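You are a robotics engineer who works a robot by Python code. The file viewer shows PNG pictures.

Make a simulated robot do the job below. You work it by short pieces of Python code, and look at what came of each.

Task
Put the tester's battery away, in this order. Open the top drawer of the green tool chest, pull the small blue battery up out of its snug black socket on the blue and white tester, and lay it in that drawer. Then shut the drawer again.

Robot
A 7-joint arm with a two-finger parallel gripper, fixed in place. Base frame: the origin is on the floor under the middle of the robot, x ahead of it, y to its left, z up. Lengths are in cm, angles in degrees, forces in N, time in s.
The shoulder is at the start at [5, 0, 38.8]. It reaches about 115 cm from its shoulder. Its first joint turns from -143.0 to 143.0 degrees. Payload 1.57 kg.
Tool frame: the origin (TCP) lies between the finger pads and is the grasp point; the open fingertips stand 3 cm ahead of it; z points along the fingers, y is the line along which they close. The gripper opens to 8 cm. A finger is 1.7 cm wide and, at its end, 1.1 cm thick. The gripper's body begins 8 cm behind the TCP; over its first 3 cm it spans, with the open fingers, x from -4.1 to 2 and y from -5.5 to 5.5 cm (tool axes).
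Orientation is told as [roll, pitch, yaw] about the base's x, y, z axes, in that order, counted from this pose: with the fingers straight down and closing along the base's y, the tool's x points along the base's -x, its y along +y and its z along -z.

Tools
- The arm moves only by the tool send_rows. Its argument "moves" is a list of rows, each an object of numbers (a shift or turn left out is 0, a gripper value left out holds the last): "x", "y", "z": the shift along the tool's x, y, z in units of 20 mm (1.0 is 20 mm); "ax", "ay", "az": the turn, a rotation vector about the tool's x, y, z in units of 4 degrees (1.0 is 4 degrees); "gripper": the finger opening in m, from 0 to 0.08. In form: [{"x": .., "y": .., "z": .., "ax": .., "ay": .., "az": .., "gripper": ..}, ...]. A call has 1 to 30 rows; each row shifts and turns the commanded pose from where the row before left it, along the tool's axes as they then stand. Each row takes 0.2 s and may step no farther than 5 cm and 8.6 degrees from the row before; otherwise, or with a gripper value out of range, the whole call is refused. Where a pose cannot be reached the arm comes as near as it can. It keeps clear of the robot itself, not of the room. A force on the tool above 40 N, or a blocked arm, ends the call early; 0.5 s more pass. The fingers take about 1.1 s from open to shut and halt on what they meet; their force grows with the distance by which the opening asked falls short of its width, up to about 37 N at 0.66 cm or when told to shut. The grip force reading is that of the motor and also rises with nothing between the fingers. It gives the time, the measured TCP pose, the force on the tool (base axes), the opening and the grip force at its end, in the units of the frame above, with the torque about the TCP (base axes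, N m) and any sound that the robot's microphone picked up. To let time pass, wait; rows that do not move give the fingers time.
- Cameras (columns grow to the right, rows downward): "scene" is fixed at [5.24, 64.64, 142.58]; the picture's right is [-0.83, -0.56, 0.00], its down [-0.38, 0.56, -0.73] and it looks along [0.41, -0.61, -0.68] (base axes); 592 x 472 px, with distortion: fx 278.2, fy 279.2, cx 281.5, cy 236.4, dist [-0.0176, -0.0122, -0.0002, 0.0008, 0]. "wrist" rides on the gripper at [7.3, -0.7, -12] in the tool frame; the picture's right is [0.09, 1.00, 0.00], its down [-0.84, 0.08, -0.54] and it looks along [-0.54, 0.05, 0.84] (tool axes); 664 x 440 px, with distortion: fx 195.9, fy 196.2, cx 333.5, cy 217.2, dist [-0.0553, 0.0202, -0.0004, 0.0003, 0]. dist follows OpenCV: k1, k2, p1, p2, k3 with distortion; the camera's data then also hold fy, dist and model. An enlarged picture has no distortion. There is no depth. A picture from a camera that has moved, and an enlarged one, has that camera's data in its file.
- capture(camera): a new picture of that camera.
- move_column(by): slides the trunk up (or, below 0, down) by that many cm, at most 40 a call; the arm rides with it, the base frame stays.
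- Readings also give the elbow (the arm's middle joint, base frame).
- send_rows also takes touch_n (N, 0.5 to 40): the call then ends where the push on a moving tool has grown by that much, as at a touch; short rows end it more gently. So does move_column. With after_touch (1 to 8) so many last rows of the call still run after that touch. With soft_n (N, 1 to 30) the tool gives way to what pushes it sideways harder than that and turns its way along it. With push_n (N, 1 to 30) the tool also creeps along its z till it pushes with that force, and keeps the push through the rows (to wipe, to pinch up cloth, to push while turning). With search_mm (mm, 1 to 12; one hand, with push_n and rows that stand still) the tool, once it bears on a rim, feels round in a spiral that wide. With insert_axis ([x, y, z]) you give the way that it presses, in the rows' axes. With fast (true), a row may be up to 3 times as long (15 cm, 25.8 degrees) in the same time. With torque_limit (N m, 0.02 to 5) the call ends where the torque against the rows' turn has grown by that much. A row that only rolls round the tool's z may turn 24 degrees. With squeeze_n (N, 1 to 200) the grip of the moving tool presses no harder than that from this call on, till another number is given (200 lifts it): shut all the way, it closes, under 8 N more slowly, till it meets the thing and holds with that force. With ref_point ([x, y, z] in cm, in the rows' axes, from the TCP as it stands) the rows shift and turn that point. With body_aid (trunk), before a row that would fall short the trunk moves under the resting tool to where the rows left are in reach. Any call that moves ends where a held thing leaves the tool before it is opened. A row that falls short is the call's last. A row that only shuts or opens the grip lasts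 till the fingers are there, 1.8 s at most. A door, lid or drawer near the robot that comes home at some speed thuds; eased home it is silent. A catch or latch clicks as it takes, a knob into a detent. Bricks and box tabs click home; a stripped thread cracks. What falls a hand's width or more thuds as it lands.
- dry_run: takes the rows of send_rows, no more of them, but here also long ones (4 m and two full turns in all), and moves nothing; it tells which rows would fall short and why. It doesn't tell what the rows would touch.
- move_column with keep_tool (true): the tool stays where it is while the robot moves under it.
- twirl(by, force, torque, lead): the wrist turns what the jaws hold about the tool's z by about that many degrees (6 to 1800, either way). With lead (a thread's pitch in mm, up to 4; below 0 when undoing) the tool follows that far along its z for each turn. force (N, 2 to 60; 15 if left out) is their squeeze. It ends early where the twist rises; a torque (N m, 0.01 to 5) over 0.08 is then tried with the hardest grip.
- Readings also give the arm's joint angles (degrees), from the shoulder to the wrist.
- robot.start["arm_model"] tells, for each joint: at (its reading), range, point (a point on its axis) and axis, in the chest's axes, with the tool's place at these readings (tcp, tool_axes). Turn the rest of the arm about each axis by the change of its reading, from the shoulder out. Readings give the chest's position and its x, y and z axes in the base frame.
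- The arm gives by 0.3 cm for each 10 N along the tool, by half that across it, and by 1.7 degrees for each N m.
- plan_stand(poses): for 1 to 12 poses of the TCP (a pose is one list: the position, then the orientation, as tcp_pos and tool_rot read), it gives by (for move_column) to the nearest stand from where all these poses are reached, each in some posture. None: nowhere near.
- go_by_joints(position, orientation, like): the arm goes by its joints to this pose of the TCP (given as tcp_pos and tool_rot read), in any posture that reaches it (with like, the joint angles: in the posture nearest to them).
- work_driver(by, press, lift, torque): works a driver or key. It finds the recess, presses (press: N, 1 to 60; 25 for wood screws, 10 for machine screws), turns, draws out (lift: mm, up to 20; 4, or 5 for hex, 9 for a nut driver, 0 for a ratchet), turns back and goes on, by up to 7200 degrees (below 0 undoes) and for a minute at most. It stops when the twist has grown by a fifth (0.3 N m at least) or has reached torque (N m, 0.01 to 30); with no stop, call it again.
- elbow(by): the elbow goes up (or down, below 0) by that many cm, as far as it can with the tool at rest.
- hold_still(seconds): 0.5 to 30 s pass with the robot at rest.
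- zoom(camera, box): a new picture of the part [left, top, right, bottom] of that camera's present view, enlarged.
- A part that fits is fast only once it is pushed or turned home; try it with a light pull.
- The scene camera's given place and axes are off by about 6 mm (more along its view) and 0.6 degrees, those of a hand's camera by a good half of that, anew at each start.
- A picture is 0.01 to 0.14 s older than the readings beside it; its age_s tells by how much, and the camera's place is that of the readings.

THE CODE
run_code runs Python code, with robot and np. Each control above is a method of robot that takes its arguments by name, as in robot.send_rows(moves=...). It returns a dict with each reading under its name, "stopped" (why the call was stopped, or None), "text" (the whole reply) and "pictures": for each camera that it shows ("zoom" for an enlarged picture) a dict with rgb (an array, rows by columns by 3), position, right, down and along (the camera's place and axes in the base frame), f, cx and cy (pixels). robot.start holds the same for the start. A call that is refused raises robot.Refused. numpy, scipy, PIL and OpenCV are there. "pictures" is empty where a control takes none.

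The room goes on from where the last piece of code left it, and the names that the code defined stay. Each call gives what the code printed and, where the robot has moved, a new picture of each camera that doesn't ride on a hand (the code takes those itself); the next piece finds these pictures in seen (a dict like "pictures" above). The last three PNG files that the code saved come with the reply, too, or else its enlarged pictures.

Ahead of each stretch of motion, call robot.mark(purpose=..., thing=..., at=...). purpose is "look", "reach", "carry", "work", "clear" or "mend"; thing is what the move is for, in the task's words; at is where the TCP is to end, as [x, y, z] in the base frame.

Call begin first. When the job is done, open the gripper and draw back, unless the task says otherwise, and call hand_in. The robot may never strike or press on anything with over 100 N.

Request:
begin()

```text
The code runs in /workdir/runs/start0.
time_s: 0.0
tcp_pos: [39.59, 2.49, 73.71]
tool_rot: [0.0, 0.1, 0.0]
force: [1.0, 0.4, -0.3]
moment: [0.02, 0.0, 0.0]
gripper_width: 7.99
grasp_force: 0.0
joint angles: [3.2, -1.1, -3.9, 19.4, 8.0, 35.2, -1.4]
elbow: [15.62, 2.97, 100.01]
trunk travel left (down, up): [-10.8, 10.2]
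chest position: [-0.07, 0.04, 47.22]
chest axes: [[1.0, 0.0, -0.0004], [0.0, 1.0, -0.0011], [0.0004, 0.0011, 1.0]]
at 0 s; pictures: scene
```

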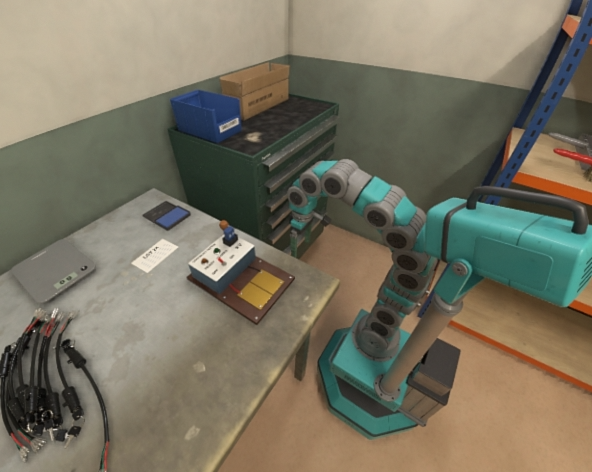

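```python
from PIL import Image
print(robot.start.keys())
print(robot.start['text'])
print(robot.start['arm_model'])
def save(p,n,s=1):
    im=Image.fromarray(p['rgb'].astype(np.uint8))
    if s!=1: im=im.resize((int(im.width*s),int(im.height*s)),Image.LANCZOS)
    im.save(n)
w=robot.capture(camera='wrist'); print(w['text']); W0=w['pictures']['wrist']; save(W0,'w0.png',2)
z=robot.zoom(camera='scene',box=[180,200,300,330]); Z1=z['pictures']['zoom']; save(Z1,'z1.png'); print({k:v for k,v in Z1.items() if k!='rgb'},Z1['rgb'].shape)
z=robot.zoom(camera='scene',box=[230,90,370,240]); Z2=z['pictures']['zoom']; save(Z2,'z2.png')
print({k:v for k,v in W0.items() if k!='rgb'})
```

```text
dict_keys(['stopped', 'text', 'time_s', 'tcp_pos', 'tool_rot', 'force', 'moment', 'gripper_width', 'grasp_force', 'joint angles', 'elbow', 'trunk travel left (down, up)', 'chest position', 'chest axes', 'pictures', 'arm_model'])
time_s: 0.0
tcp_pos: [39.59, 2.49, 73.71]
tool_rot: [0.0, 0.1, 0.0]
force: [1.0, 0.4, -0.3]
moment: [0.02, 0.0, 0.0]
gripper_width: 7.99
grasp_force: 0.0
joint angles: [3.2, -1.1, -3.9, 19.4, 8.0, 35.2, -1.4]
elbow: [15.62, 2.97, 100.01]
trunk travel left (down, up): [-10.8, 10.2]
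chest position: [-0.07, 0.04, 47.22]
chest axes: [[1.0, 0.0, -0.0004], [0.0, 1.0, -0.0011], [0.0004, 0.0011, 1.0]]
{'at': [3.17, -1.09, -3.86, 19.38, 8.0, 35.22, -1.44], 'range': [[-141.0, 141.0], [-24.0, 37.0], [-36.0, 36.0], [-17.0, 37.0], [-164.0, 164.0], [-39.0, 39.0], [-172.0, 172.0]], 'point': [[4.98, -0.04, -8.47], [4.56, -0.05, 14.42], [3.77, 0.46, 28.77], [15.58, 2.93, 52.67], [22.5, 2.75, 54.61], [39.51, 2.33, 48.03], [39.52, 2.34, 42.03]], 'axis': [[0.0004, 0.0011, -1.0], [0.1659, 2.9954, 0.0035], [1.9936, -0.1105, 0.1147], [0.2499, 3.9567, -0.5312], [0.9625, -0.0245, 0.27], [0.0755, 2.999, 0.0036], [0.0003, 0.0012, -1.0]], 'slides': [False, False, False, False, False, False, False], 'tcp': [39.52, 2.36, 26.53], 'tool_axes': [[-1.0, 0.0, -0.0003], [0.0, 1.0, 0.0012], [0.0003, 0.0012, -1.0]]}
taken
{'position': array([  5.24,  64.64, 142.58]), 'right': array([-0.8253, -0.5647,  0.    ]), 'down': array([-0.3839,  0.5611, -0.7333]), 'along': array([ 0.4141, -0.6052, -0.6799]), 'f': 1016.9, 'cx': 448.7, 'cy': 133.0, 'age_s': 0.096} (476, 592, 3)
{'position': array([32.06,  1.81, 85.68]), 'right': array([-9.260e-02,  9.957e-01, -5.000e-04]), 'down': array([0.837 , 0.0782, 0.5416]), 'along': array([ 0.5393,  0.0497, -0.8406]), 'f': 195.9, 'cx': 333.5, 'cy': 217.2, 'fy': 196.2, 'dist': array([-0.0553,  0.0202, -0.0004,  0.0003,  0.    ]), 'model': 'radial', 'age_s': 0.027}
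at 0 s; pictures: w0.png, z1.png, z2.png
```

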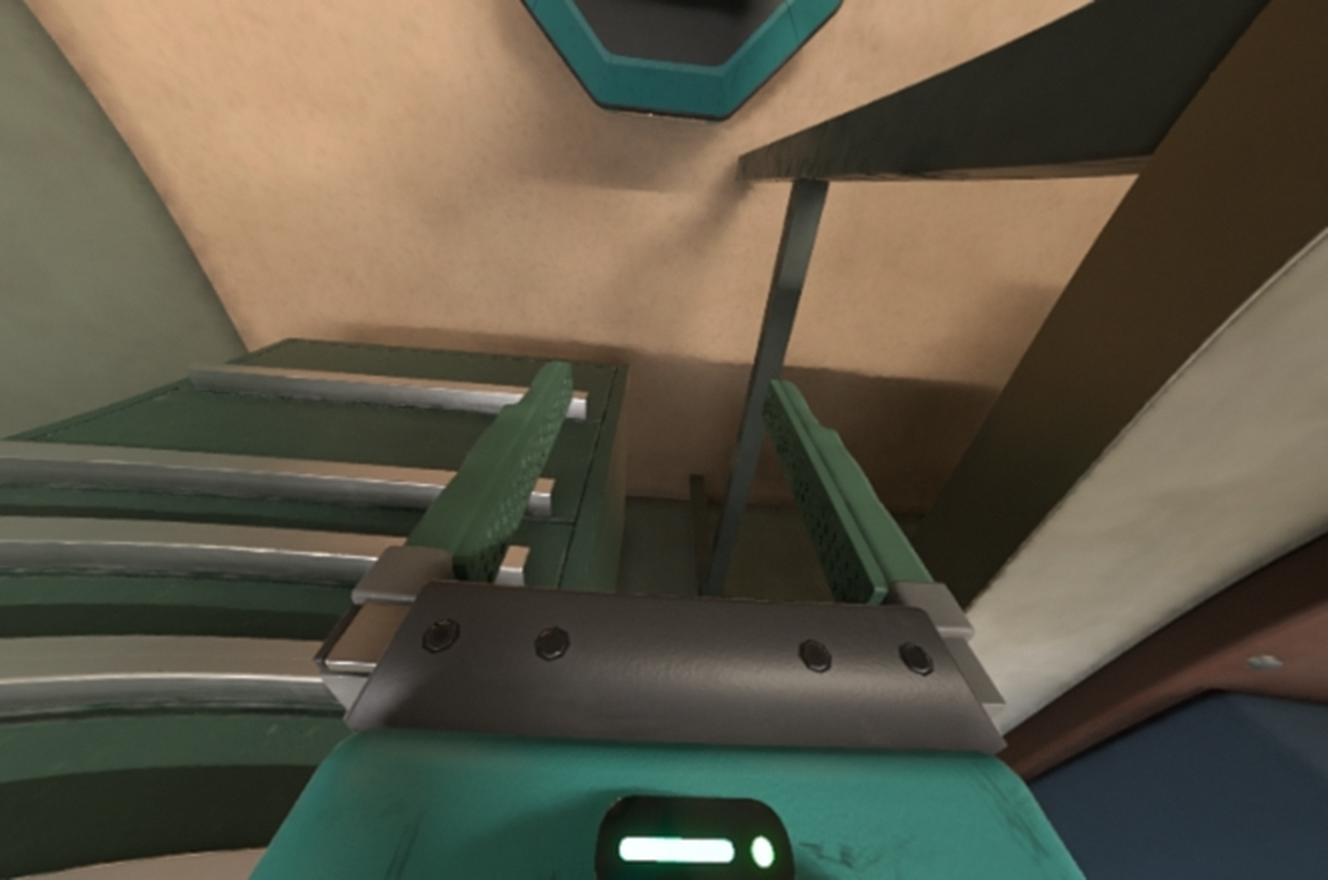

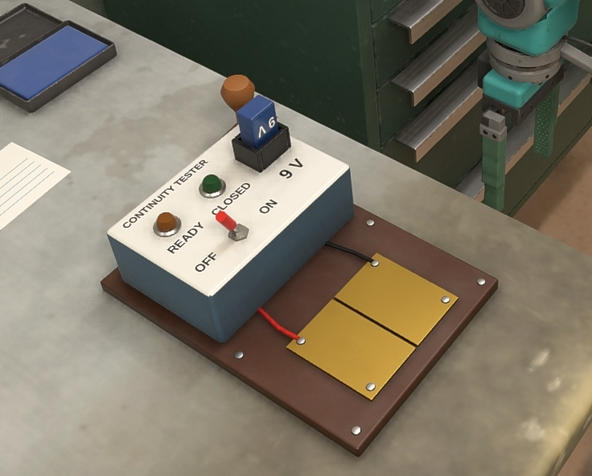

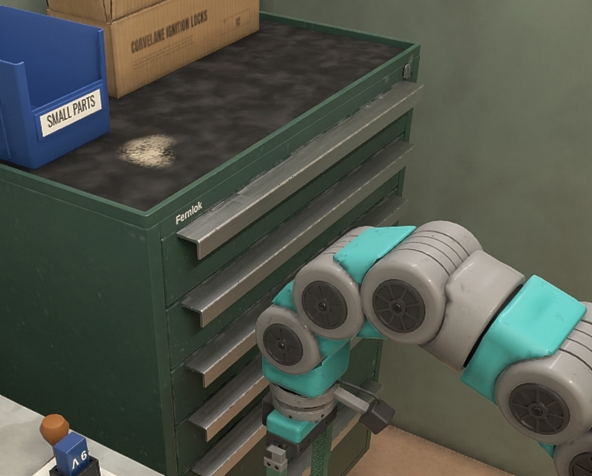

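```python
S0=robot.capture(camera='scene')['pictures']['scene']; save(S0,'s0.png',2.5)
print({k:v for k,v in S0.items() if k!='rgb'})
z=robot.zoom(camera='scene',box=[205,212,255,257]); Z3=z['pictures']['zoom']; save(Z3,'z3.png',2); print({k:v for k,v in Z3.items() if k!='rgb'},Z3['rgb'].shape)
z=robot.zoom(camera='scene',box=[240,135,310,205]); Z4=z['pictures']['zoom']; save(Z4,'z4.png',2); print({k:v for k,v in Z4.items() if k!='rgb'},Z4['rgb'].shape)
```

```text
{'position': array([  5.24,  64.64, 142.58]), 'right': array([-0.8253, -0.5647,  0.    ]), 'down': array([-0.3839,  0.5611, -0.7333]), 'along': array([ 0.4141, -0.6052, -0.6799]), 'f': 278.2, 'cx': 281.5, 'cy': 236.4, 'fy': 279.2, 'dist': array([-0.0176, -0.0122, -0.0002,  0.0008,  0.    ]), 'model': 'radial', 'age_s': 0.096}
{'position': array([  5.24,  64.64, 142.58]), 'right': array([-0.8253, -0.5647,  0.    ]), 'down': array([-0.3839,  0.5611, -0.7333]), 'along': array([ 0.4141, -0.6052, -0.6799]), 'f': 2950.1, 'cx': 843.1, 'cy': 258.4, 'age_s': 0.096} (476, 592, 3)
{'position': array([  5.24,  64.64, 142.58]), 'right': array([-0.8253, -0.5647,  0.    ]), 'down': array([-0.3839,  0.5611, -0.7333]), 'along': array([ 0.4141, -0.6052, -0.6799]), 'f': 1890.9, 'cx': 340.5, 'cy': 688.9, 'age_s': 0.096} (476, 592, 3)
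at 0 s; pictures: s0.png, z3.png, z4.png
```

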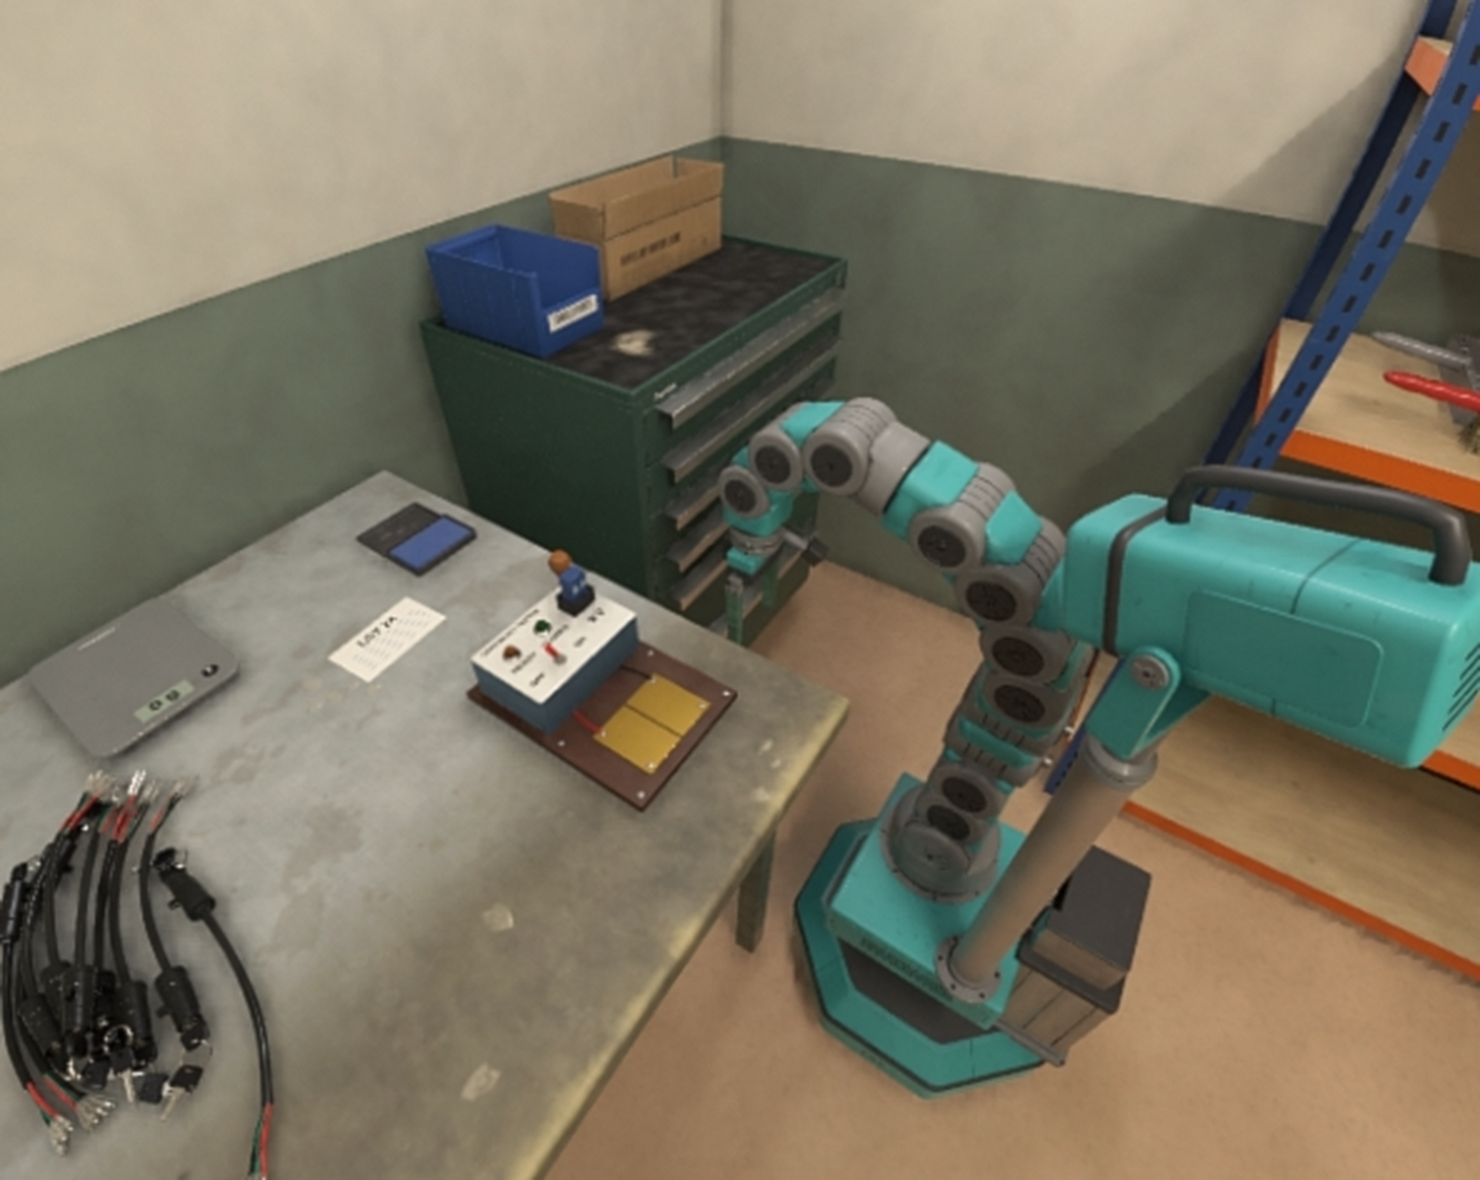

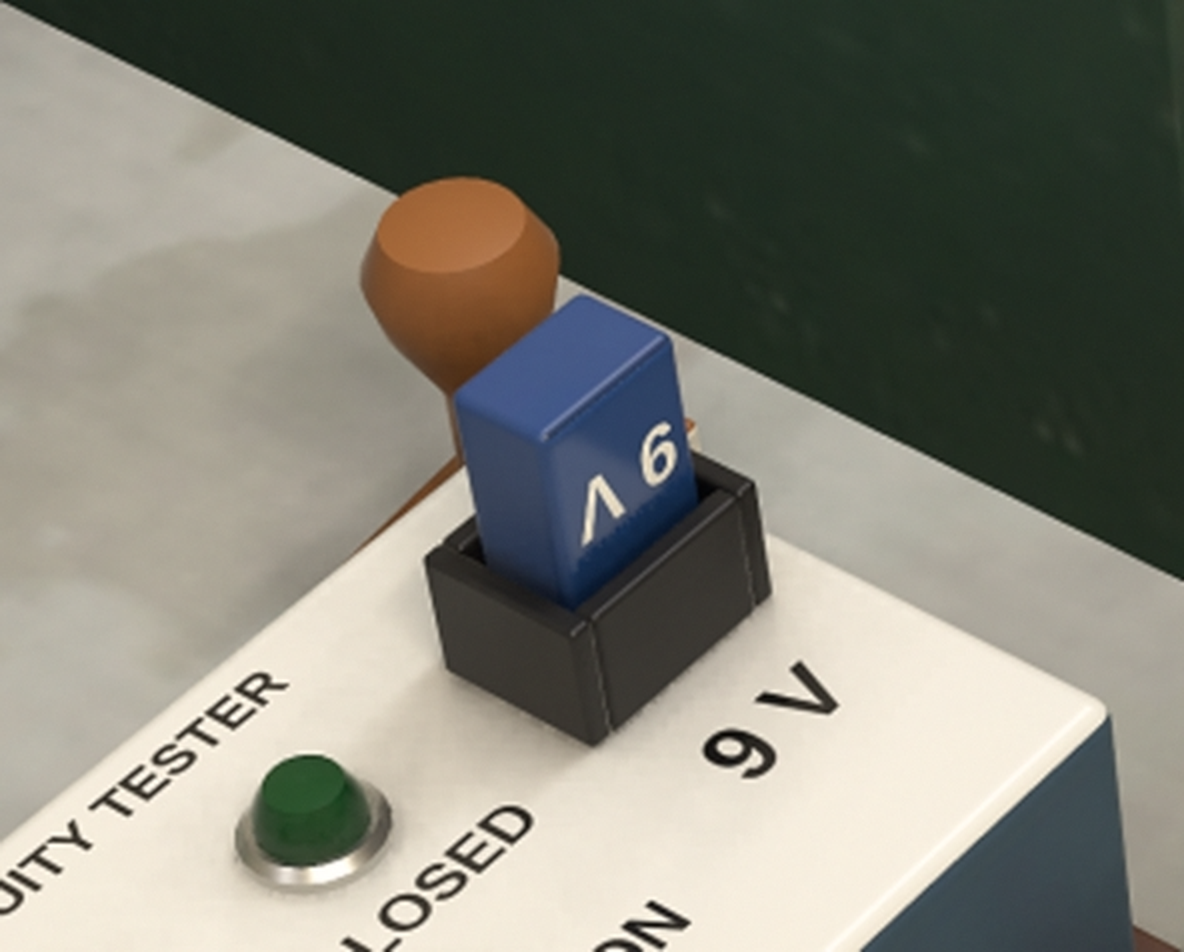

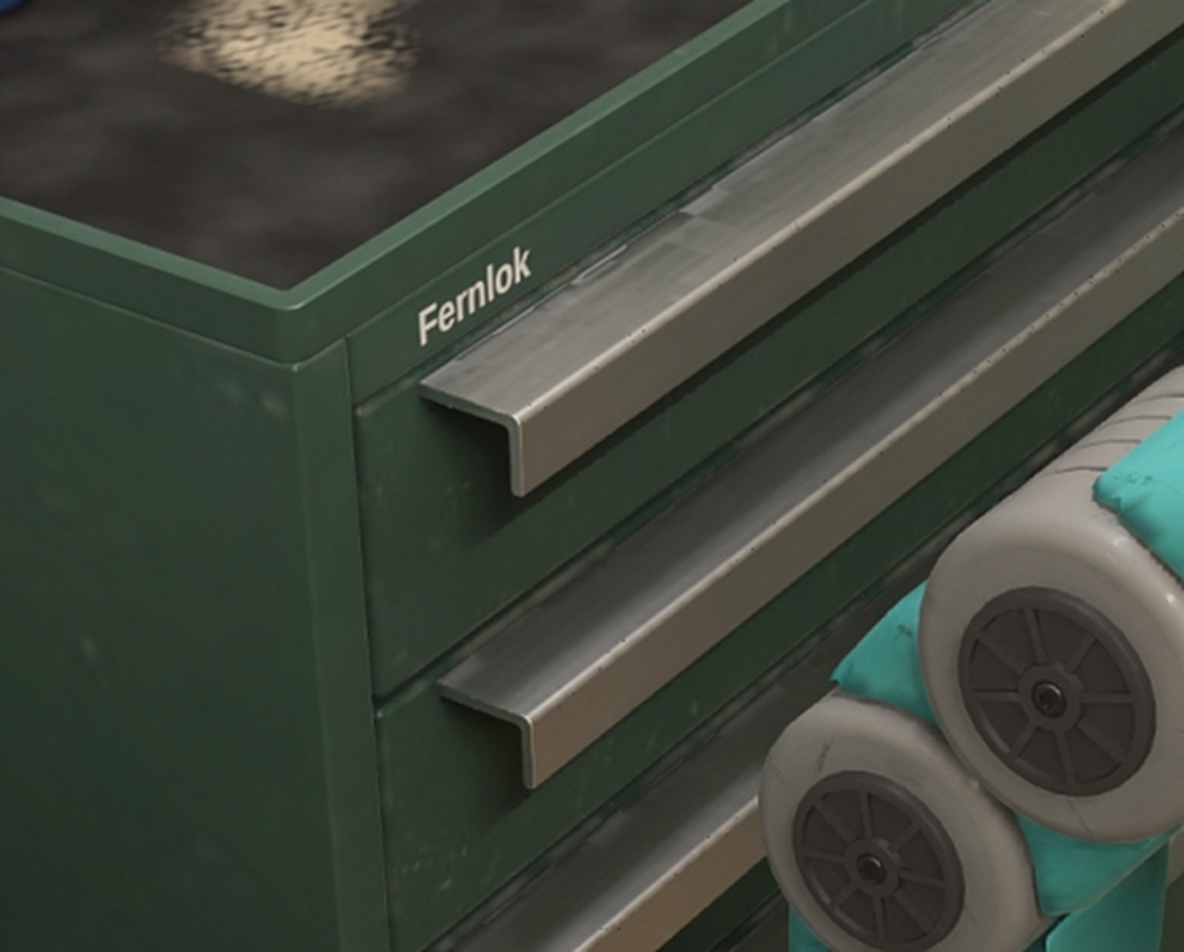

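```python
import cv2
from scipy.spatial.transform import Rotation as Rot
def Kd(p):
    K=np.array([[p['f'],0,p['cx']],[0,p.get('fy',p['f']),p['cy']],[0,0,1.]]); d=np.array(p.get('dist',np.zeros(5)),float); return K,d
def Rc(p): return np.array([p['right'],p['down'],p['along']],float).T
def ray(p,u,v,s=1):
    K,d=Kd(p); u=(u+.5)/s-.5; v=(v+.5)/s-.5
    x=cv2.undistortPointsIter(np.array([[[u,v]]],float),K,d,None,None,(3,100,1e-9))[0,0]
    r=Rc(p)@np.array([x[0],x[1],1]); return np.array(p['position'],float),r/np.linalg.norm(r)
def proj(p,P,s=1):
    K,d=Kd(p); P=np.atleast_2d(np.array(P,float)); c=(P-p['position'])@Rc(p)
    uv=cv2.projectPoints(c,np.zeros(3),np.zeros(3),K,d)[0][:,0]; return (uv+.5)*s-.5
def hit(r,ax,val):
    o,d=r; return o+d*(val-o[ax])/d[ax]
def tri(*rs):
    A=np.zeros((3,3));b=np.zeros(3)
    for o,d in rs:
        M=np.eye(3)-np.outer(d,d);A+=M;b+=M@o
    P=np.linalg.solve(A,b)
    return P,[round(float(np.linalg.norm(np.cross(P-o,d))),2) for o,d in rs]
np.set_printoptions(precision=2,suppress=True)
def crop(p,box,n,s):
    im=Image.fromarray(p['rgb'].astype(np.uint8)).crop(box); im.resize((im.width*s,im.height*s),Image.BICUBIC).save(n)
crop(W0,(200,160,340,310),'c1.png',7)
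z=robot.zoom(camera='scene',box=[245,180,335,265]); Z5=z['pictures']['zoom']; save(Z5,'z5.png',2)
z=robot.zoom(camera='scene',box=[295,90,355,150]); Z6=z['pictures']['zoom']; save(Z6,'z6.png',2)
print(hit(ray(W0,628,364,2),2,0),hit(ray(W0,290,338,2),2,0))
```

```text
[68.31 -4.13  0.  ] [ 68.64 -82.78   0.  ]
at 0 s; pictures: c1.png, z5.png, z6.png
```

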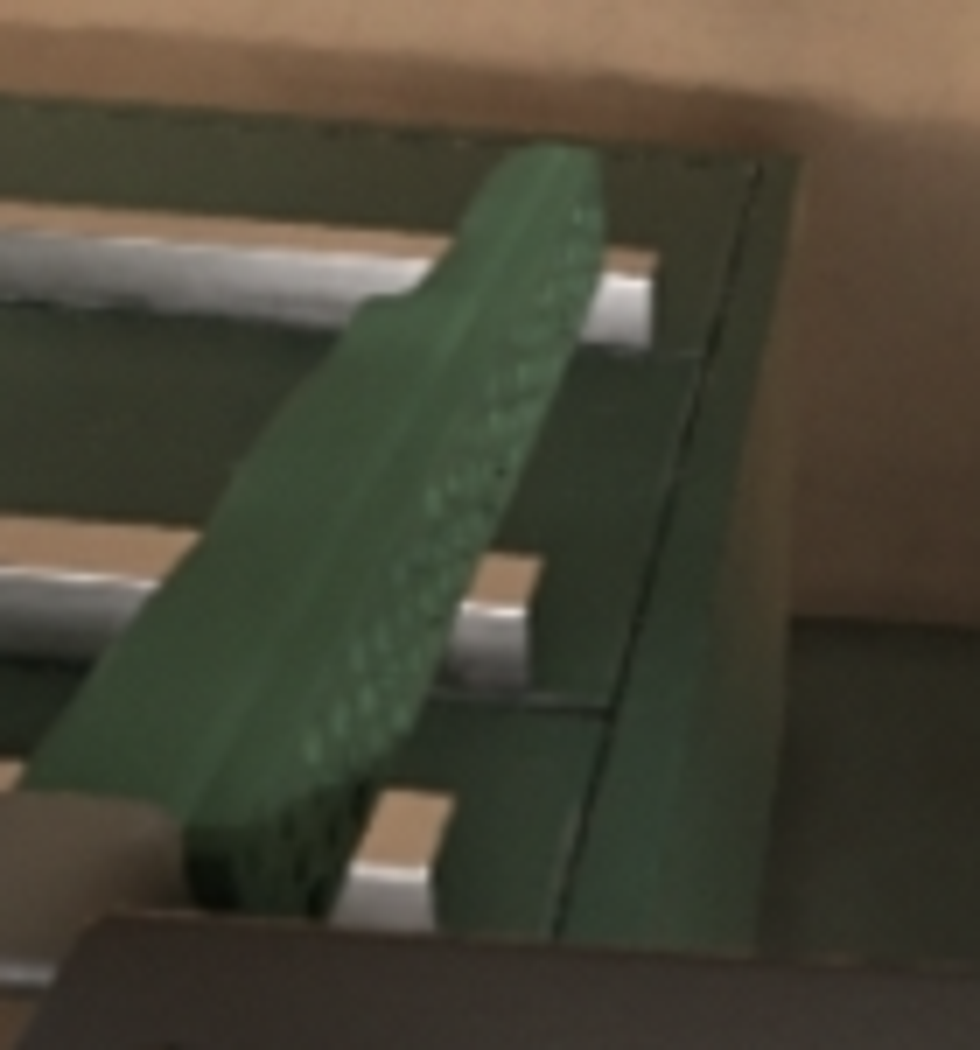

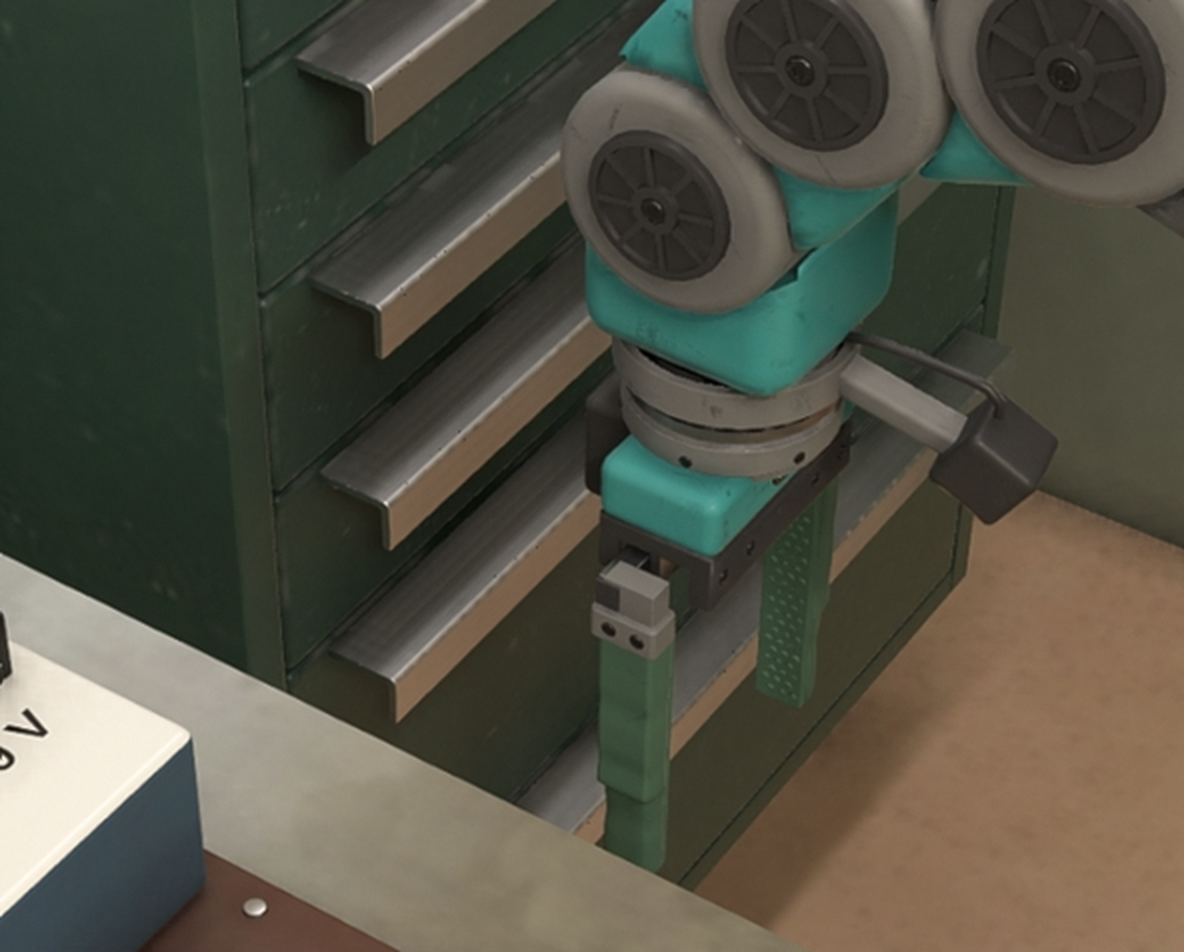

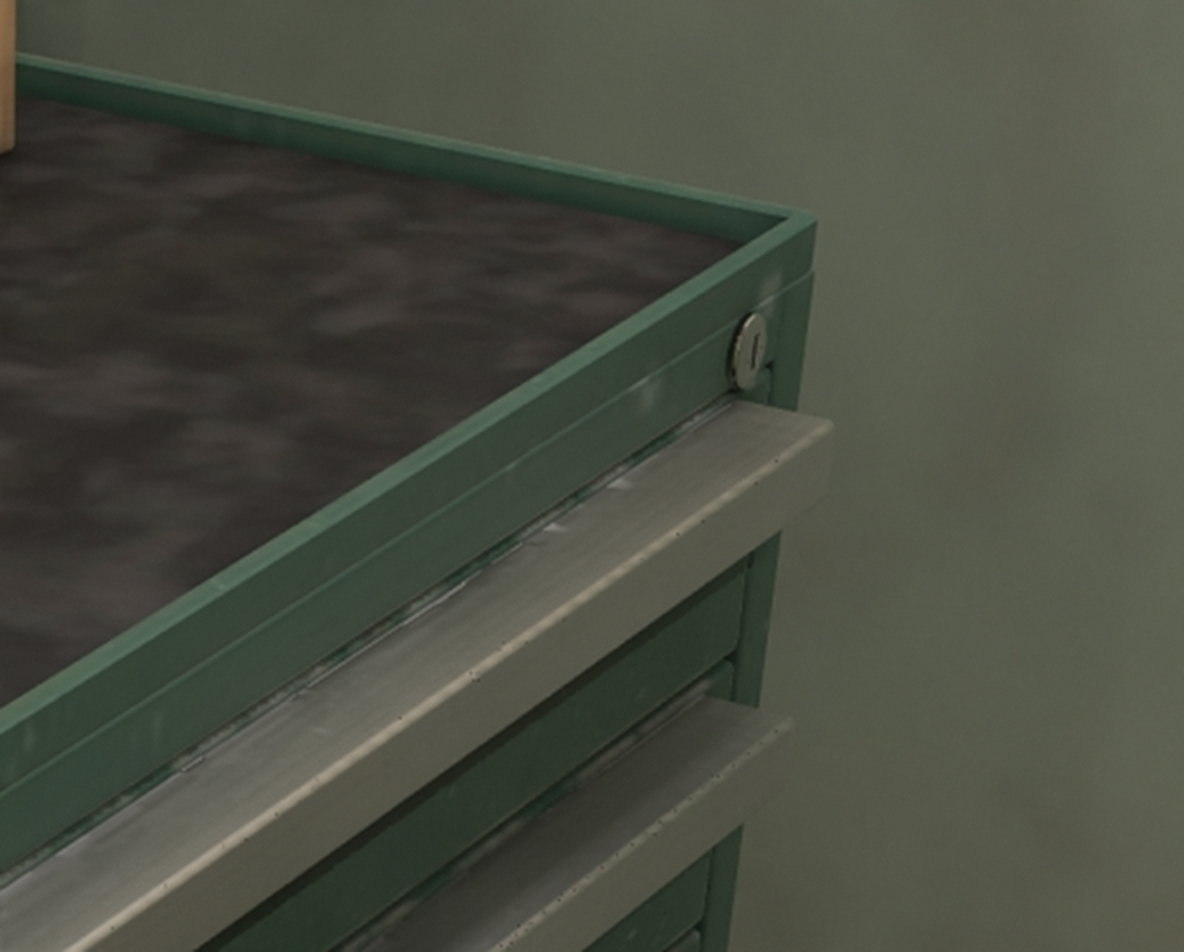

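```python
def cw(u,v): return ray(W0,u+200*7,v+160*7,7)
for n,a,b in [('h5 top',(392,680),(530,606)),('h5 bot',(397,722),(543,556)),('h5 root',(329,650),(527,686)),('h4 top',(386,503),(431,868)),('h4 bot',(390,549),(455,794)),('gap45',(288,672),(611,712))]:
    print(n,tri(ray(Z5,*a,2),cw(*b)))
print('far bottom corner',tri(ray(Z5,966,574,2),ray(W0,290,338,2)))
for x in (61,62,63,64):
    print(x,'top handle L',hit(ray(Z4,520,418,2),0,x),'lip bot',hit(ray(Z4,522,496,2),0,x),'R',hit(ray(Z6,832,424,2),0,x), 'h2',hit(ray(Z4,531,716,2),0,x),'h5',hit(ray(Z5,392,680,2),0,x))
# check of the scene camera with finger tips
print(proj(Z5,[[39.59-.85,2.49-4,70.71],[39.59+.85,2.49-4,70.71],[39.59-.85,2.49+5.1,70.71]],2))
```

```text
h5 top (array([59.67, -7.67, 55.75]), [0.31, 0.31])
h5 bot (array([59.59, -7.79, 53.45]), [0.22, 0.22])
h5 root (array([63.22, -8.09, 55.32]), [0.2, 0.2])
h4 top (array([59.98, -7.9 , 64.76]), [0.29, 0.29])
h4 bot (array([59.84, -7.9 , 62.56]), [0.24, 0.24])
gap45 (array([63.15, -5.34, 56.24]), [0.23, 0.23])
far bottom corner (array([ 52.29, -45.6 ,  37.71]), [0.25, 0.25])
61 top handle L [61.   -9.14 92.24] lip bot [61.   -9.12 89.89] R [ 61.   -68.56  92.44] h2 [61.   -9.21 82.77] h5 [61.   -9.27 54.16]
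62 top handle L [ 62.   -10.47  91.33] lip bot [ 62.   -10.44  88.95] R [ 62.   -70.95  91.54] h2 [ 62.   -10.53  81.7 ] h5 [ 62.   -10.6   52.58]
63 top handle L [ 63.   -11.79  90.43] lip bot [ 63.   -11.76  88.  ] R [ 63.   -73.34  90.64] h2 [ 63.   -11.86  80.63] h5 [ 63.   -11.93  50.99]
64 top handle L [ 64.   -13.11  89.53] lip bot [ 64.   -13.09  87.06] R [ 64.   -75.73  89.74] h2 [ 64.   -13.18  79.56] h5 [ 64.   -13.25  49.41]
[[791.62 715.14]
 [747.25 694.87]
 [643.26 883.85]]
at 0 s; pictures: none, as the robot has not moved
```

```python
print('screw',tri(ray(Z1,370.5,223),ray(W0,1265,662,2)),tri(ray(Z5,255,908,2),ray(W0,1265,662,2)))
print('box corner bottom',tri(ray(Z5,204,888,2),ray(W0,1220,689,2)))
for z in (76,77,78,79,80):
    print(z,[hit(ray(Z1,*p),2,z) for p in [(498,279),(359,450),(102,282),(354,209),(221,343)]])
crop(W0,(464,240,664,440),'c1.png',5)
```

```text
screw (array([42.77, 21.25, 79.4 ]), [0.09, 0.09]) (array([42.79, 21.26, 79.4 ]), [0.11, 0.11])
box corner bottom (array([44.44, 21.45, 79.44]), [0.04, 0.04])
76 [array([32.29, 17.83, 76.  ]), array([32.15, 36.76, 76.  ]), array([59.29, 36.7 , 76.  ]), array([47.13, 18.36, 76.  ]), array([46.86, 35.58, 76.  ])]
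77 [array([31.88, 18.53, 77.  ]), array([31.75, 37.18, 77.  ]), array([58.48, 37.12, 77.  ]), array([46.5 , 19.06, 77.  ]), array([46.23, 36.01, 77.  ])]
78 [array([31.47, 19.24, 78.  ]), array([31.34, 37.59, 78.  ]), array([57.67, 37.54, 78.  ]), array([45.87, 19.75, 78.  ]), array([45.61, 36.45, 78.  ])]
79 [array([31.07, 19.94, 79.  ]), array([30.94, 38.01, 79.  ]), array([56.86, 37.95, 79.  ]), array([45.24, 20.45, 79.  ]), array([44.98, 36.89, 79.  ])]
80 [array([30.66, 20.64, 80.  ]), array([30.54, 38.43, 80.  ]), array([56.05, 38.37, 80.  ]), array([44.61, 21.14, 80.  ]), array([44.36, 37.32, 80.  ])]
at 0 s; pictures: c1.png
```

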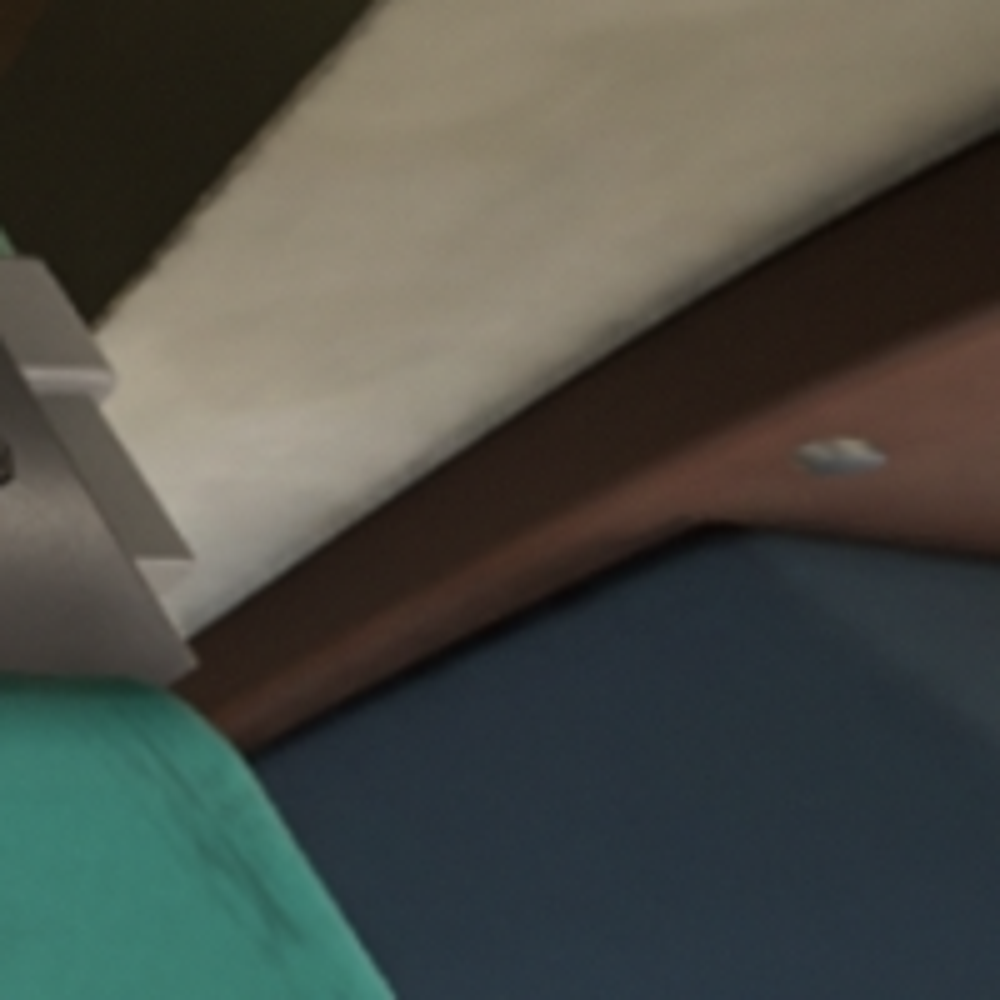

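```python
def up(P,r):
    return tri((np.array(P,float),np.array([0,0,1.])),r)
c=hit(ray(Z5,204,888,2),2,79.3); print(c, up(c,ray(Z5,191,737,2)))
c=hit(ray(Z1,221,343),2,79.3); print(c, up(c,ray(Z1,211,296)))
zt=85.0
for zt in (84.8,85.3):
    print('top',[hit(ray(Z1,*p),2,zt) for p in [(350,167),(211,296),(107,232)]])
    sb=[hit(ray(Z3,*p,2),2,zt) for p in [(447,668),(596,747),(774,594)]]; print('socket bottom',sb)
    st=[up(b,ray(Z3,*p,2)) for b,p in zip(sb,[(425,557),(574,634),(754,481)])]; print(st)
for z in (89,89.5,90,90.5,91):
    q=np.array([hit(ray(Z3,*p,2),2,z) for p in [(452,396),(543,442),(671,335),(581,291)]]); print(z,q.mean(0),q[:,:2].tolist())
print('table',[hit(ray(S0,*p,2.5),2,78) for p in [(850,700),(385,471),(535,1170)]])
print('chest top corner', hit(ray(Z4,296,308,2),0,63.1), hit(ray(Z4,357,410,2),0,63.1), hit(ray(Z4,376,700,2),0,63.1),hit(ray(Z4,421,384,2),0,63.1))
print(hit(ray(Z4,520,418,2),0,59.8),hit(ray(Z4,522,496,2),0,59.8),hit(ray(Z4,421,384,2),2,93.33))
for z in (85,86,87,88): print('stamp',hit(ray(Z3,451,224,2),2,z))
```

```text
[44.58 21.33 79.3 ] (array([44.56, 21.32, 85.11]), [0.02, 0.02])
[44.79 37.02 79.3 ] (array([44.75, 36.96, 84.87]), [0.07, 0.07])
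top [array([44.72, 21.03, 84.8 ]), array([44.76, 36.87, 84.8 ]), array([55.54, 36.89, 84.8 ])]
socket bottom [array([53.02, 25.59, 84.8 ]), array([50.24, 25.58, 84.8 ]), array([50.23, 21.85, 84.8 ])]
[(array([53.02, 25.58, 86.93]), [0.0, 0.0]), (array([50.25, 25.59, 86.98]), [0.01, 0.01]), (array([50.24, 21.87, 86.99]), [0.02, 0.02])]
top [array([44.38, 21.41, 85.3 ]), array([44.42, 37.11, 85.3 ]), array([55.11, 37.13, 85.3 ])]
socket bottom [array([52.61, 25.92, 85.3 ]), array([49.85, 25.91, 85.3 ]), array([49.84, 22.22, 85.3 ])]
[(array([52.6 , 25.92, 87.42]), [0.0, 0.0]), (array([49.86, 25.92, 87.46]), [0.01, 0.01]), (array([49.85, 22.24, 87.47]), [0.02, 0.02])]
89 [52.36 23.14 89.  ] [[53.168335279352945, 24.459372860277405], [51.50343790730078, 24.455567276518018], [51.54747992518638, 21.814252473884864], [53.206241464118534, 21.819065912101465]]
89.5 [51.92 23.52 89.5 ] [[52.72107571160983, 24.83433205344391], [51.07171489584781, 24.83056198278419], [51.1153459206587, 22.213895507909825], [52.75862816191511, 22.218664027889993]]
90 [51.48 23.91 90.  ] [[52.2738161438667, 25.209291246610405], [50.63999188439483, 25.205556689050347], [50.683211916131015, 22.613538541934794], [52.3110148597117, 22.61826214367852]]
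90.5 [51.04 24.3  90.5 ] [[51.826556576123586, 25.58425043977691], [50.20826887294186, 25.580551395316512], [50.25107791160334, 23.013181575959756], [51.86340155750827, 23.01786025946705]]
91 [50.6  24.69 91.  ] [[51.37929700838046, 25.95920963294342], [49.776545861488884, 25.955546101582676], [49.81894390707565, 23.412824609984717], [51.415788255304854, 23.41745837525557]]
table [array([20.02, 12.87, 78.  ]), array([106.06,  12.99,  78.  ]), array([19.88, 65.2 , 78.  ])]
chest top corner [63.1  -2.71 97.54] [63.1  -4.85 93.75] [63.1  -4.86 84.85] [63.1  -7.58 93.3 ]
[59.8  -7.55 93.32] [59.8  -7.53 91.02] [63.06 -7.53 93.33]
stamp [59.47 18.57 85.  ]
stamp [58.53 19.37 86.  ]
stamp [57.59 20.17 87.  ]
stamp [56.65 20.97 88.  ]
at 0 s; pictures: none, as the robot has not moved
```

```python
from scipy.spatial.transform import Slerp
R0=np.diag([-1.,1,-1])
def rpy2R(r): return Rot.from_euler('xyz',r,degrees=True).as_matrix()@R0
def R2rpy(R): return Rot.from_matrix(R@R0.T).as_euler('xyz',degrees=True)
def ori(yaw,dip,roll):
    # tool z points at azimuth yaw, dip below level; roll 0: camera on the under side
    return Rot.from_euler('z',yaw,degrees=True).as_matrix()@Rot.from_euler('y',-(90-dip),degrees=True).as_matrix()@R0@Rot.from_euler('z',roll,degrees=True).as_matrix()
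def rows_from(poses,p,R,grips=None):
    rows=[]
    for i,(q,Q) in enumerate(poses):
        d=R.T@(np.array(q)-p)/2; a=Rot.from_matrix(R.T@Q).as_rotvec(degrees=True)/4
        r=dict(x=float(d[0]),y=float(d[1]),z=float(d[2]),ax=float(a[0]),ay=float(a[1]),az=float(a[2]))
        if grips is not None and grips[i] is not None: r['gripper']=float(grips[i])
        rows.append(r); p=np.array(q,float);R=Q
    return rows
cp=np.array(robot.start['tcp_pos'],float); cR=rpy2R(robot.start['tool_rot'])
def lin(a,b,n):
    a=np.array(a,float);b=np.array(b,float)
    return [a+(b-a)*(i+1)/n for i in range(n)]
def P6(L): return [(np.array(v[:3]),ori(*v[3:6])) for v in L]
s=[*cp,0,90,0]
for y,yaw,roll in [(-36,0,90),(-36,0,-90),(-36,-25,90),(-36,-25,-90),(-25,0,90),(-25,-20,90)]:
    L=lin(s,[52,y,92.1,yaw,0,roll],10)+lin([52,y,92.1,yaw,0,roll],[59,y,92.1,yaw,0,roll],2)+lin([59,y,92.1,yaw,0,roll],[35,y,92.1,yaw,0,roll],8)
    r=robot.dry_run(moves=rows_from(P6(L),cp,cR)); print(y,yaw,roll,r['text']);
print(r.keys())
```

```text
-36 0 90 every row is in reach
-36 0 -90 every row is in reach
-36 -25 90 every row is in reach
-36 -25 -90 every row is in reach
-25 0 90 every row is in reach
-25 -20 90 would fall short: row 18, 19, 20 (row 18: the arm would meet the robot's body; short by 0.8 cm and 0.0 degrees; the last pose is in reach with the trunk moved by -5.0 cm; with body_aid the robot looks for a place from which the rows are in reach)
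dict_keys(['stopped', 'text', 'would fall short', 'pictures'])
at 0 s; pictures: scene
```

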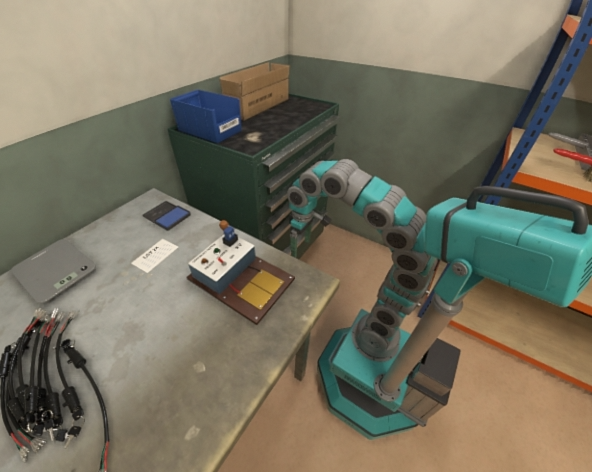

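```python
def rx(a):c,s=np.cos(a),np.sin(a);return np.array([[1,0,0],[0,c,-s],[0,s,c]])
def ry(a):c,s=np.cos(a),np.sin(a);return np.array([[c,0,s],[0,1,0],[-s,0,c]])
def rz(a):c,s=np.cos(a),np.sin(a);return np.array([[c,-s,0],[s,c,0],[0,0,1]])
def fk(q,dz=0):
    q=np.radians(q);L=7.18;p=np.array([4.93,0,47.22+0.07+dz]);R=rz(-q[0]);pts=[p]
    for f,a,n in [(ry,q[1],3),(rx,q[2],2),(ry,q[3],4)]:
        for i in range(n): R=R@f(a);p=p+R[:,2]*L;pts.append(p)
    R=R@rz(q[4]);p=p+R[:,2]*6.31;pts.append(p)
    for l in (L,L,6): R=R@ry(q[5]);p=p+R[:,2]*l;pts.append(p)
    R=R@rz(q[6]);p=p+R[:,2]*15.5;pts.append(p)
    return p,R,np.array(pts)
q0=np.array(robot.start['arm_model']['at']);rng=np.array(robot.start['arm_model']['range'])
print(fk(q0)[:2])
def ik(P,Q,q,dz=0):
    q=q.copy()
    def e(q):
        p,R,_=fk(q,dz);return np.r_[P-p,Rot.from_matrix(Q@R.T).as_rotvec()*30]
    for it in range(60):
        e0=e(q)
        if np.linalg.norm(e0)<.01:break
        J=np.array([(e0-e(q+np.eye(7)[i]*.01))/.01 for i in range(7)]).T
        d=J.T@np.linalg.solve(J@J.T+1e-3*np.eye(6),e0);d*=min(1,5/abs(d).max());q=np.clip(q+d,rng[:,0],rng[:,1])
    return q,np.linalg.norm(e(q))
def boxd(P,lo,hi): return np.linalg.norm(np.maximum(0,np.maximum(np.array(lo)-P,P-np.array(hi))),axis=-1)
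def sim(poses,q,every=1,dz=0):
    for i,(P,Q) in enumerate(poses):
        q,er=ik(P,Q,q,dz);pts=fk(q,dz)[2]
        if i%every==every-1 or er>.1: print(i,P,q.round(0),'err %.1f'%er,'table %.1f'%boxd(pts[:-1],[20,12.9,72],[106,200,78]).min(),'elbow',pts[8].round(0),'minx %.1f'%pts[:,0].min())
    return q
for roll in (90,-90):
    y=-34;yaw=0
    L=lin(s,[52,y,92.1,yaw,0,roll],10)+lin([52,y,92.1,yaw,0,roll],[59,y,92.1,yaw,0,roll],2)+lin([59,y,92.1,yaw,0,roll],[35,y,92.1,yaw,0,roll],8)
    sim(P6(L),q0,2)
```

```text
(array([39.4 ,  2.43, 73.66]), array([[-1.,  0., -0.],
       [ 0.,  1., -0.],
       [ 0., -0., -1.]]))
1 [42.07 -4.81 77.39] [13. -3. -1. 21.  6. 30.  6.] err 0.0 table 21.7 elbow [ 11.  -0. 100.] minx 0.0
3 [ 44.55 -12.11  81.07] [22. -5.  4. 22.  6. 24. 14.] err 0.0 table 22.0 elbow [  7.  -4. 100.] minx -2.1
5 [ 47.04 -19.4   84.74] [29. -5. 10. 23.  8. 18. 19.] err 0.0 table 21.6 elbow [  5. -10.  98.] minx -3.0
7 [ 49.52 -26.7   88.42] [31. -4. 19. 23. 10. 13. 22.] err 0.0 table 21.1 elbow [  4. -17.  95.] minx -3.3
9 [ 52.  -34.   92.1] [24. -2. 29. 21. 14. 10. 20.] err 0.0 table 20.9 elbow [  5. -24.  89.] minx -2.0
11 [ 59.  -34.   92.1] [14. -0. 27. 19. 17.  9. 19.] err 0.0 table 20.1 elbow [ 12. -25.  89.] minx 2.6
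13 [ 53.  -34.   92.1] [22. -2. 29. 21. 14. 10. 20.] err 0.0 table 20.9 elbow [  6. -25.  89.] minx -1.3
15 [ 47.  -34.   92.1] [31. -4. 30. 22. 12. 11. 21.] err 0.0 table 21.1 elbow [  0. -23.  88.] minx -5.3
17 [ 41.  -34.   92.1] [40. -5. 32. 23. 10. 13. 22.] err 0.0 table 21.1 elbow [ -4. -22.  87.] minx -8.5
19 [ 35.  -34.   92.1] [48. -6. 34. 23.  8. 16. 23.] err 0.0 table 20.8 elbow [ -9. -20.  86.] minx -11.3
1 [42.07 -4.81 77.39] [  4.  -3.   3.  21.  -4.  30. -23.] err 0.0 table 22.0 elbow [ 10.  -3. 100.] minx -0.3
3 [ 44.55 -12.11  81.07] [  7.  -5.  11.  22. -17.  24. -43.] err 0.0 table 23.1 elbow [ 6. -9. 99.] minx -3.3
5 [ 47.04 -19.4   84.74] [ 10.  -7.  20.  23. -30.  19. -65.] err 0.0 table 23.6 elbow [  3. -16.  95.] minx -5.1
7 [ 49.52 -26.7   88.42] [ 10.  -7.  30.  22. -43.  14. -89.] err 0.0 table 23.8 elbow [  3. -22.  89.] minx -5.4
9 [ 52.  -34.   92.1] [   4.   -7.   36.   19.  -40.   10. -127.] err 2.4 table 24.2 elbow [  5. -27.  85.] minx -4.0
10 [ 55.5 -34.   92.1] [  -0.   -6.   36.   18.  -35.   10. -130.] err 0.5 table 23.5 elbow [  8. -27.  85.] minx -1.7
11 [ 59.  -34.   92.1] [  -6.   -5.   36.   16.  -34.   10. -132.] err 0.0 table 23.1 elbow [ 12. -27.  85.] minx 0.4
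12 [ 56.  -34.   92.1] [  -1.   -5.   36.   17.  -34.   10. -131.] err 0.2 table 23.4 elbow [  9. -27.  85.] minx -1.3
13 [ 53.  -34.   92.1] [   6.   -6.   36.   19.  -32.   10. -132.] err 0.5 table 23.4 elbow [  6. -27.  85.] minx -3.0
14 [ 50.  -34.   92.1] [  12.   -6.   36.   20.  -28.   10. -134.] err 0.6 table 23.3 elbow [  3. -26.  85.] minx -4.5
15 [ 47.  -34.   92.1] [  18.   -7.   36.   21.  -24.   11. -137.] err 0.6 table 23.1 elbow [  0. -26.  85.] minx -6.2
16 [ 44.  -34.   92.1] [  25.   -7.   36.   22.  -18.   12. -141.] err 0.6 table 22.7 elbow [ -2. -25.  85.] minx -7.9
17 [ 41.  -34.   92.1] [  31.   -7.   36.   22.  -13.   13. -144.] err 0.5 table 22.3 elbow [ -5. -23.  85.] minx -9.3
18 [ 38.  -34.   92.1] [  38.   -7.   36.   23.   -8.   14. -148.] err 0.4 table 21.8 elbow [ -7. -22.  85.] minx -10.5
19 [ 35.  -34.   92.1] [  44.   -7.   36.   23.   -3.   15. -151.] err 0.3 table 21.4 elbow [ -9. -21.  85.] minx -11.7
at 0 s; pictures: none, as the robot has not moved
```

```python
from scipy.interpolate import PchipInterpolator, CubicSpline
def ease(n,a=.25):
    t=np.linspace(0,1,2001);v=np.minimum(1,np.minimum(t,1-t)/a);v=np.sin(v*np.pi/2)**1.2+.05
    S=np.cumsum(v);S=(S-S[0])/(S[-1]-S[0]);return np.interp(np.arange(1,n+1)/n,t,S)
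def path(keys,step=3.5,astep=7.5,n=None,a=.25):
    # keys: list of [x,y,z,yaw,dip,roll]; smooth curve, eased at both ends
    K=np.array(keys,float)
    def cost(A):
        Rs=[ori(*v[3:6]) for v in A]
        return np.array([max(np.linalg.norm(A[i+1,:3]-A[i,:3])/step,np.degrees(Rot.from_matrix(Rs[i].T@Rs[i+1]).magnitude())/astep) for i in range(len(A)-1)])
    t=np.r_[0,np.cumsum(cost(K))];f=PchipInterpolator(t,K);tt=np.linspace(0,t[-1],300)
    c=np.r_[0,np.cumsum(cost(f(tt)))]
    if n is None:
        n=2
        while np.diff(np.r_[0,ease(n,a)]).max()*c[-1]>1: n+=1
    return f(np.interp(ease(n,a)*c[-1],c,tt))
last=robot.start
def upd(r):
    global cp,cR,last
    last=r;cp=np.array(r['tcp_pos'],float);cR=rpy2R(r['tool_rot']);print(r['text']);return r
def go(L,grips=None,base=None,**kw):
    p,R=(cp,cR) if base is None else base
    return upd(robot.send_rows(moves=rows_from(P6(L),p,R,grips),**kw))
pre=[53.5,-34,92.1,0,0,90]
L=path([s,pre]);print(len(L))
d=robot.dry_run(moves=rows_from(P6(L),cp,cR));print(d['text'])
assert not d['would fall short']
robot.mark(purpose='reach',thing='handle of the top drawer of the green tool chest',at=pre[:3])
g=[None]*len(L);g[len(L)//2]=.05
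go(L,g)
W1=robot.capture(camera='wrist')['pictures']['wrist'];save(W1,'w1.png',2)
Z7=robot.zoom(camera='scene',box=[270,105,370,185])['pictures']['zoom'];save(Z7,'z7.png',2)
```

```text
21
every row is in reach
Traceback (most recent call last):
  File "code9", line 28, in <module>
    assert not d['would fall short']
               ~^^^^^^^^^^^^^^^^^^^^
KeyError: 'would fall short'
at 0 s; pictures: scene
```

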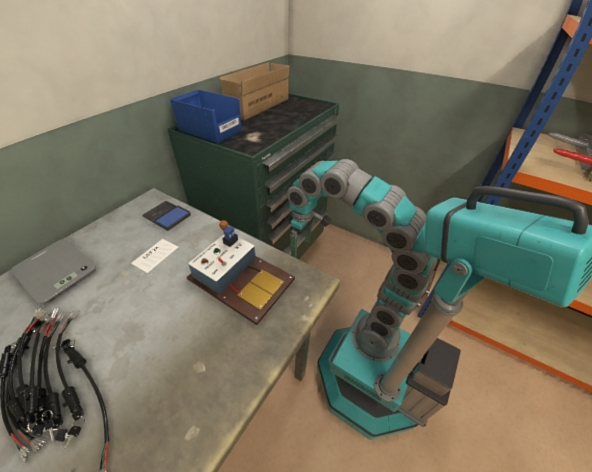

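```python
robot.mark(purpose='reach',thing='handle of the top drawer of the green tool chest',at=pre[:3])
g=[None]*len(L);g[len(L)//2]=.05
go(L,g)
W1=robot.capture(camera='wrist')['pictures']['wrist'];save(W1,'w1.png',2)
Z7=robot.zoom(camera='scene',box=[270,105,370,185])['pictures']['zoom'];save(Z7,'z7.png',2)
```

```text
time_s: 5.5
tcp_pos: [53.42, -33.93, 92.12]
tool_rot: [89.9, -0.1, -89.9]
force: [1.0, 0.7, 0.1]
moment: [0.0, 0.02, -0.03]
gripper_width: 5.02
grasp_force: 0.1
joint angles: [21.9, -2.1, 28.5, 21.0, 14.4, 9.6, 20.0]
elbow: [5.94, -24.79, 88.78]
joints allow a turn about the tool's z of: [180.0, -220.0]
trunk travel left (down, up): [-10.8, 10.2]
chest position: [0.02, 0.1, 47.29]
chest axes: [[1.0, 0.0, 0.0], [0.0, 1.0, 0.0006], [0.0, -0.0006, 1.0]]
at 5 s; pictures: scene, w1.png, z7.png
```

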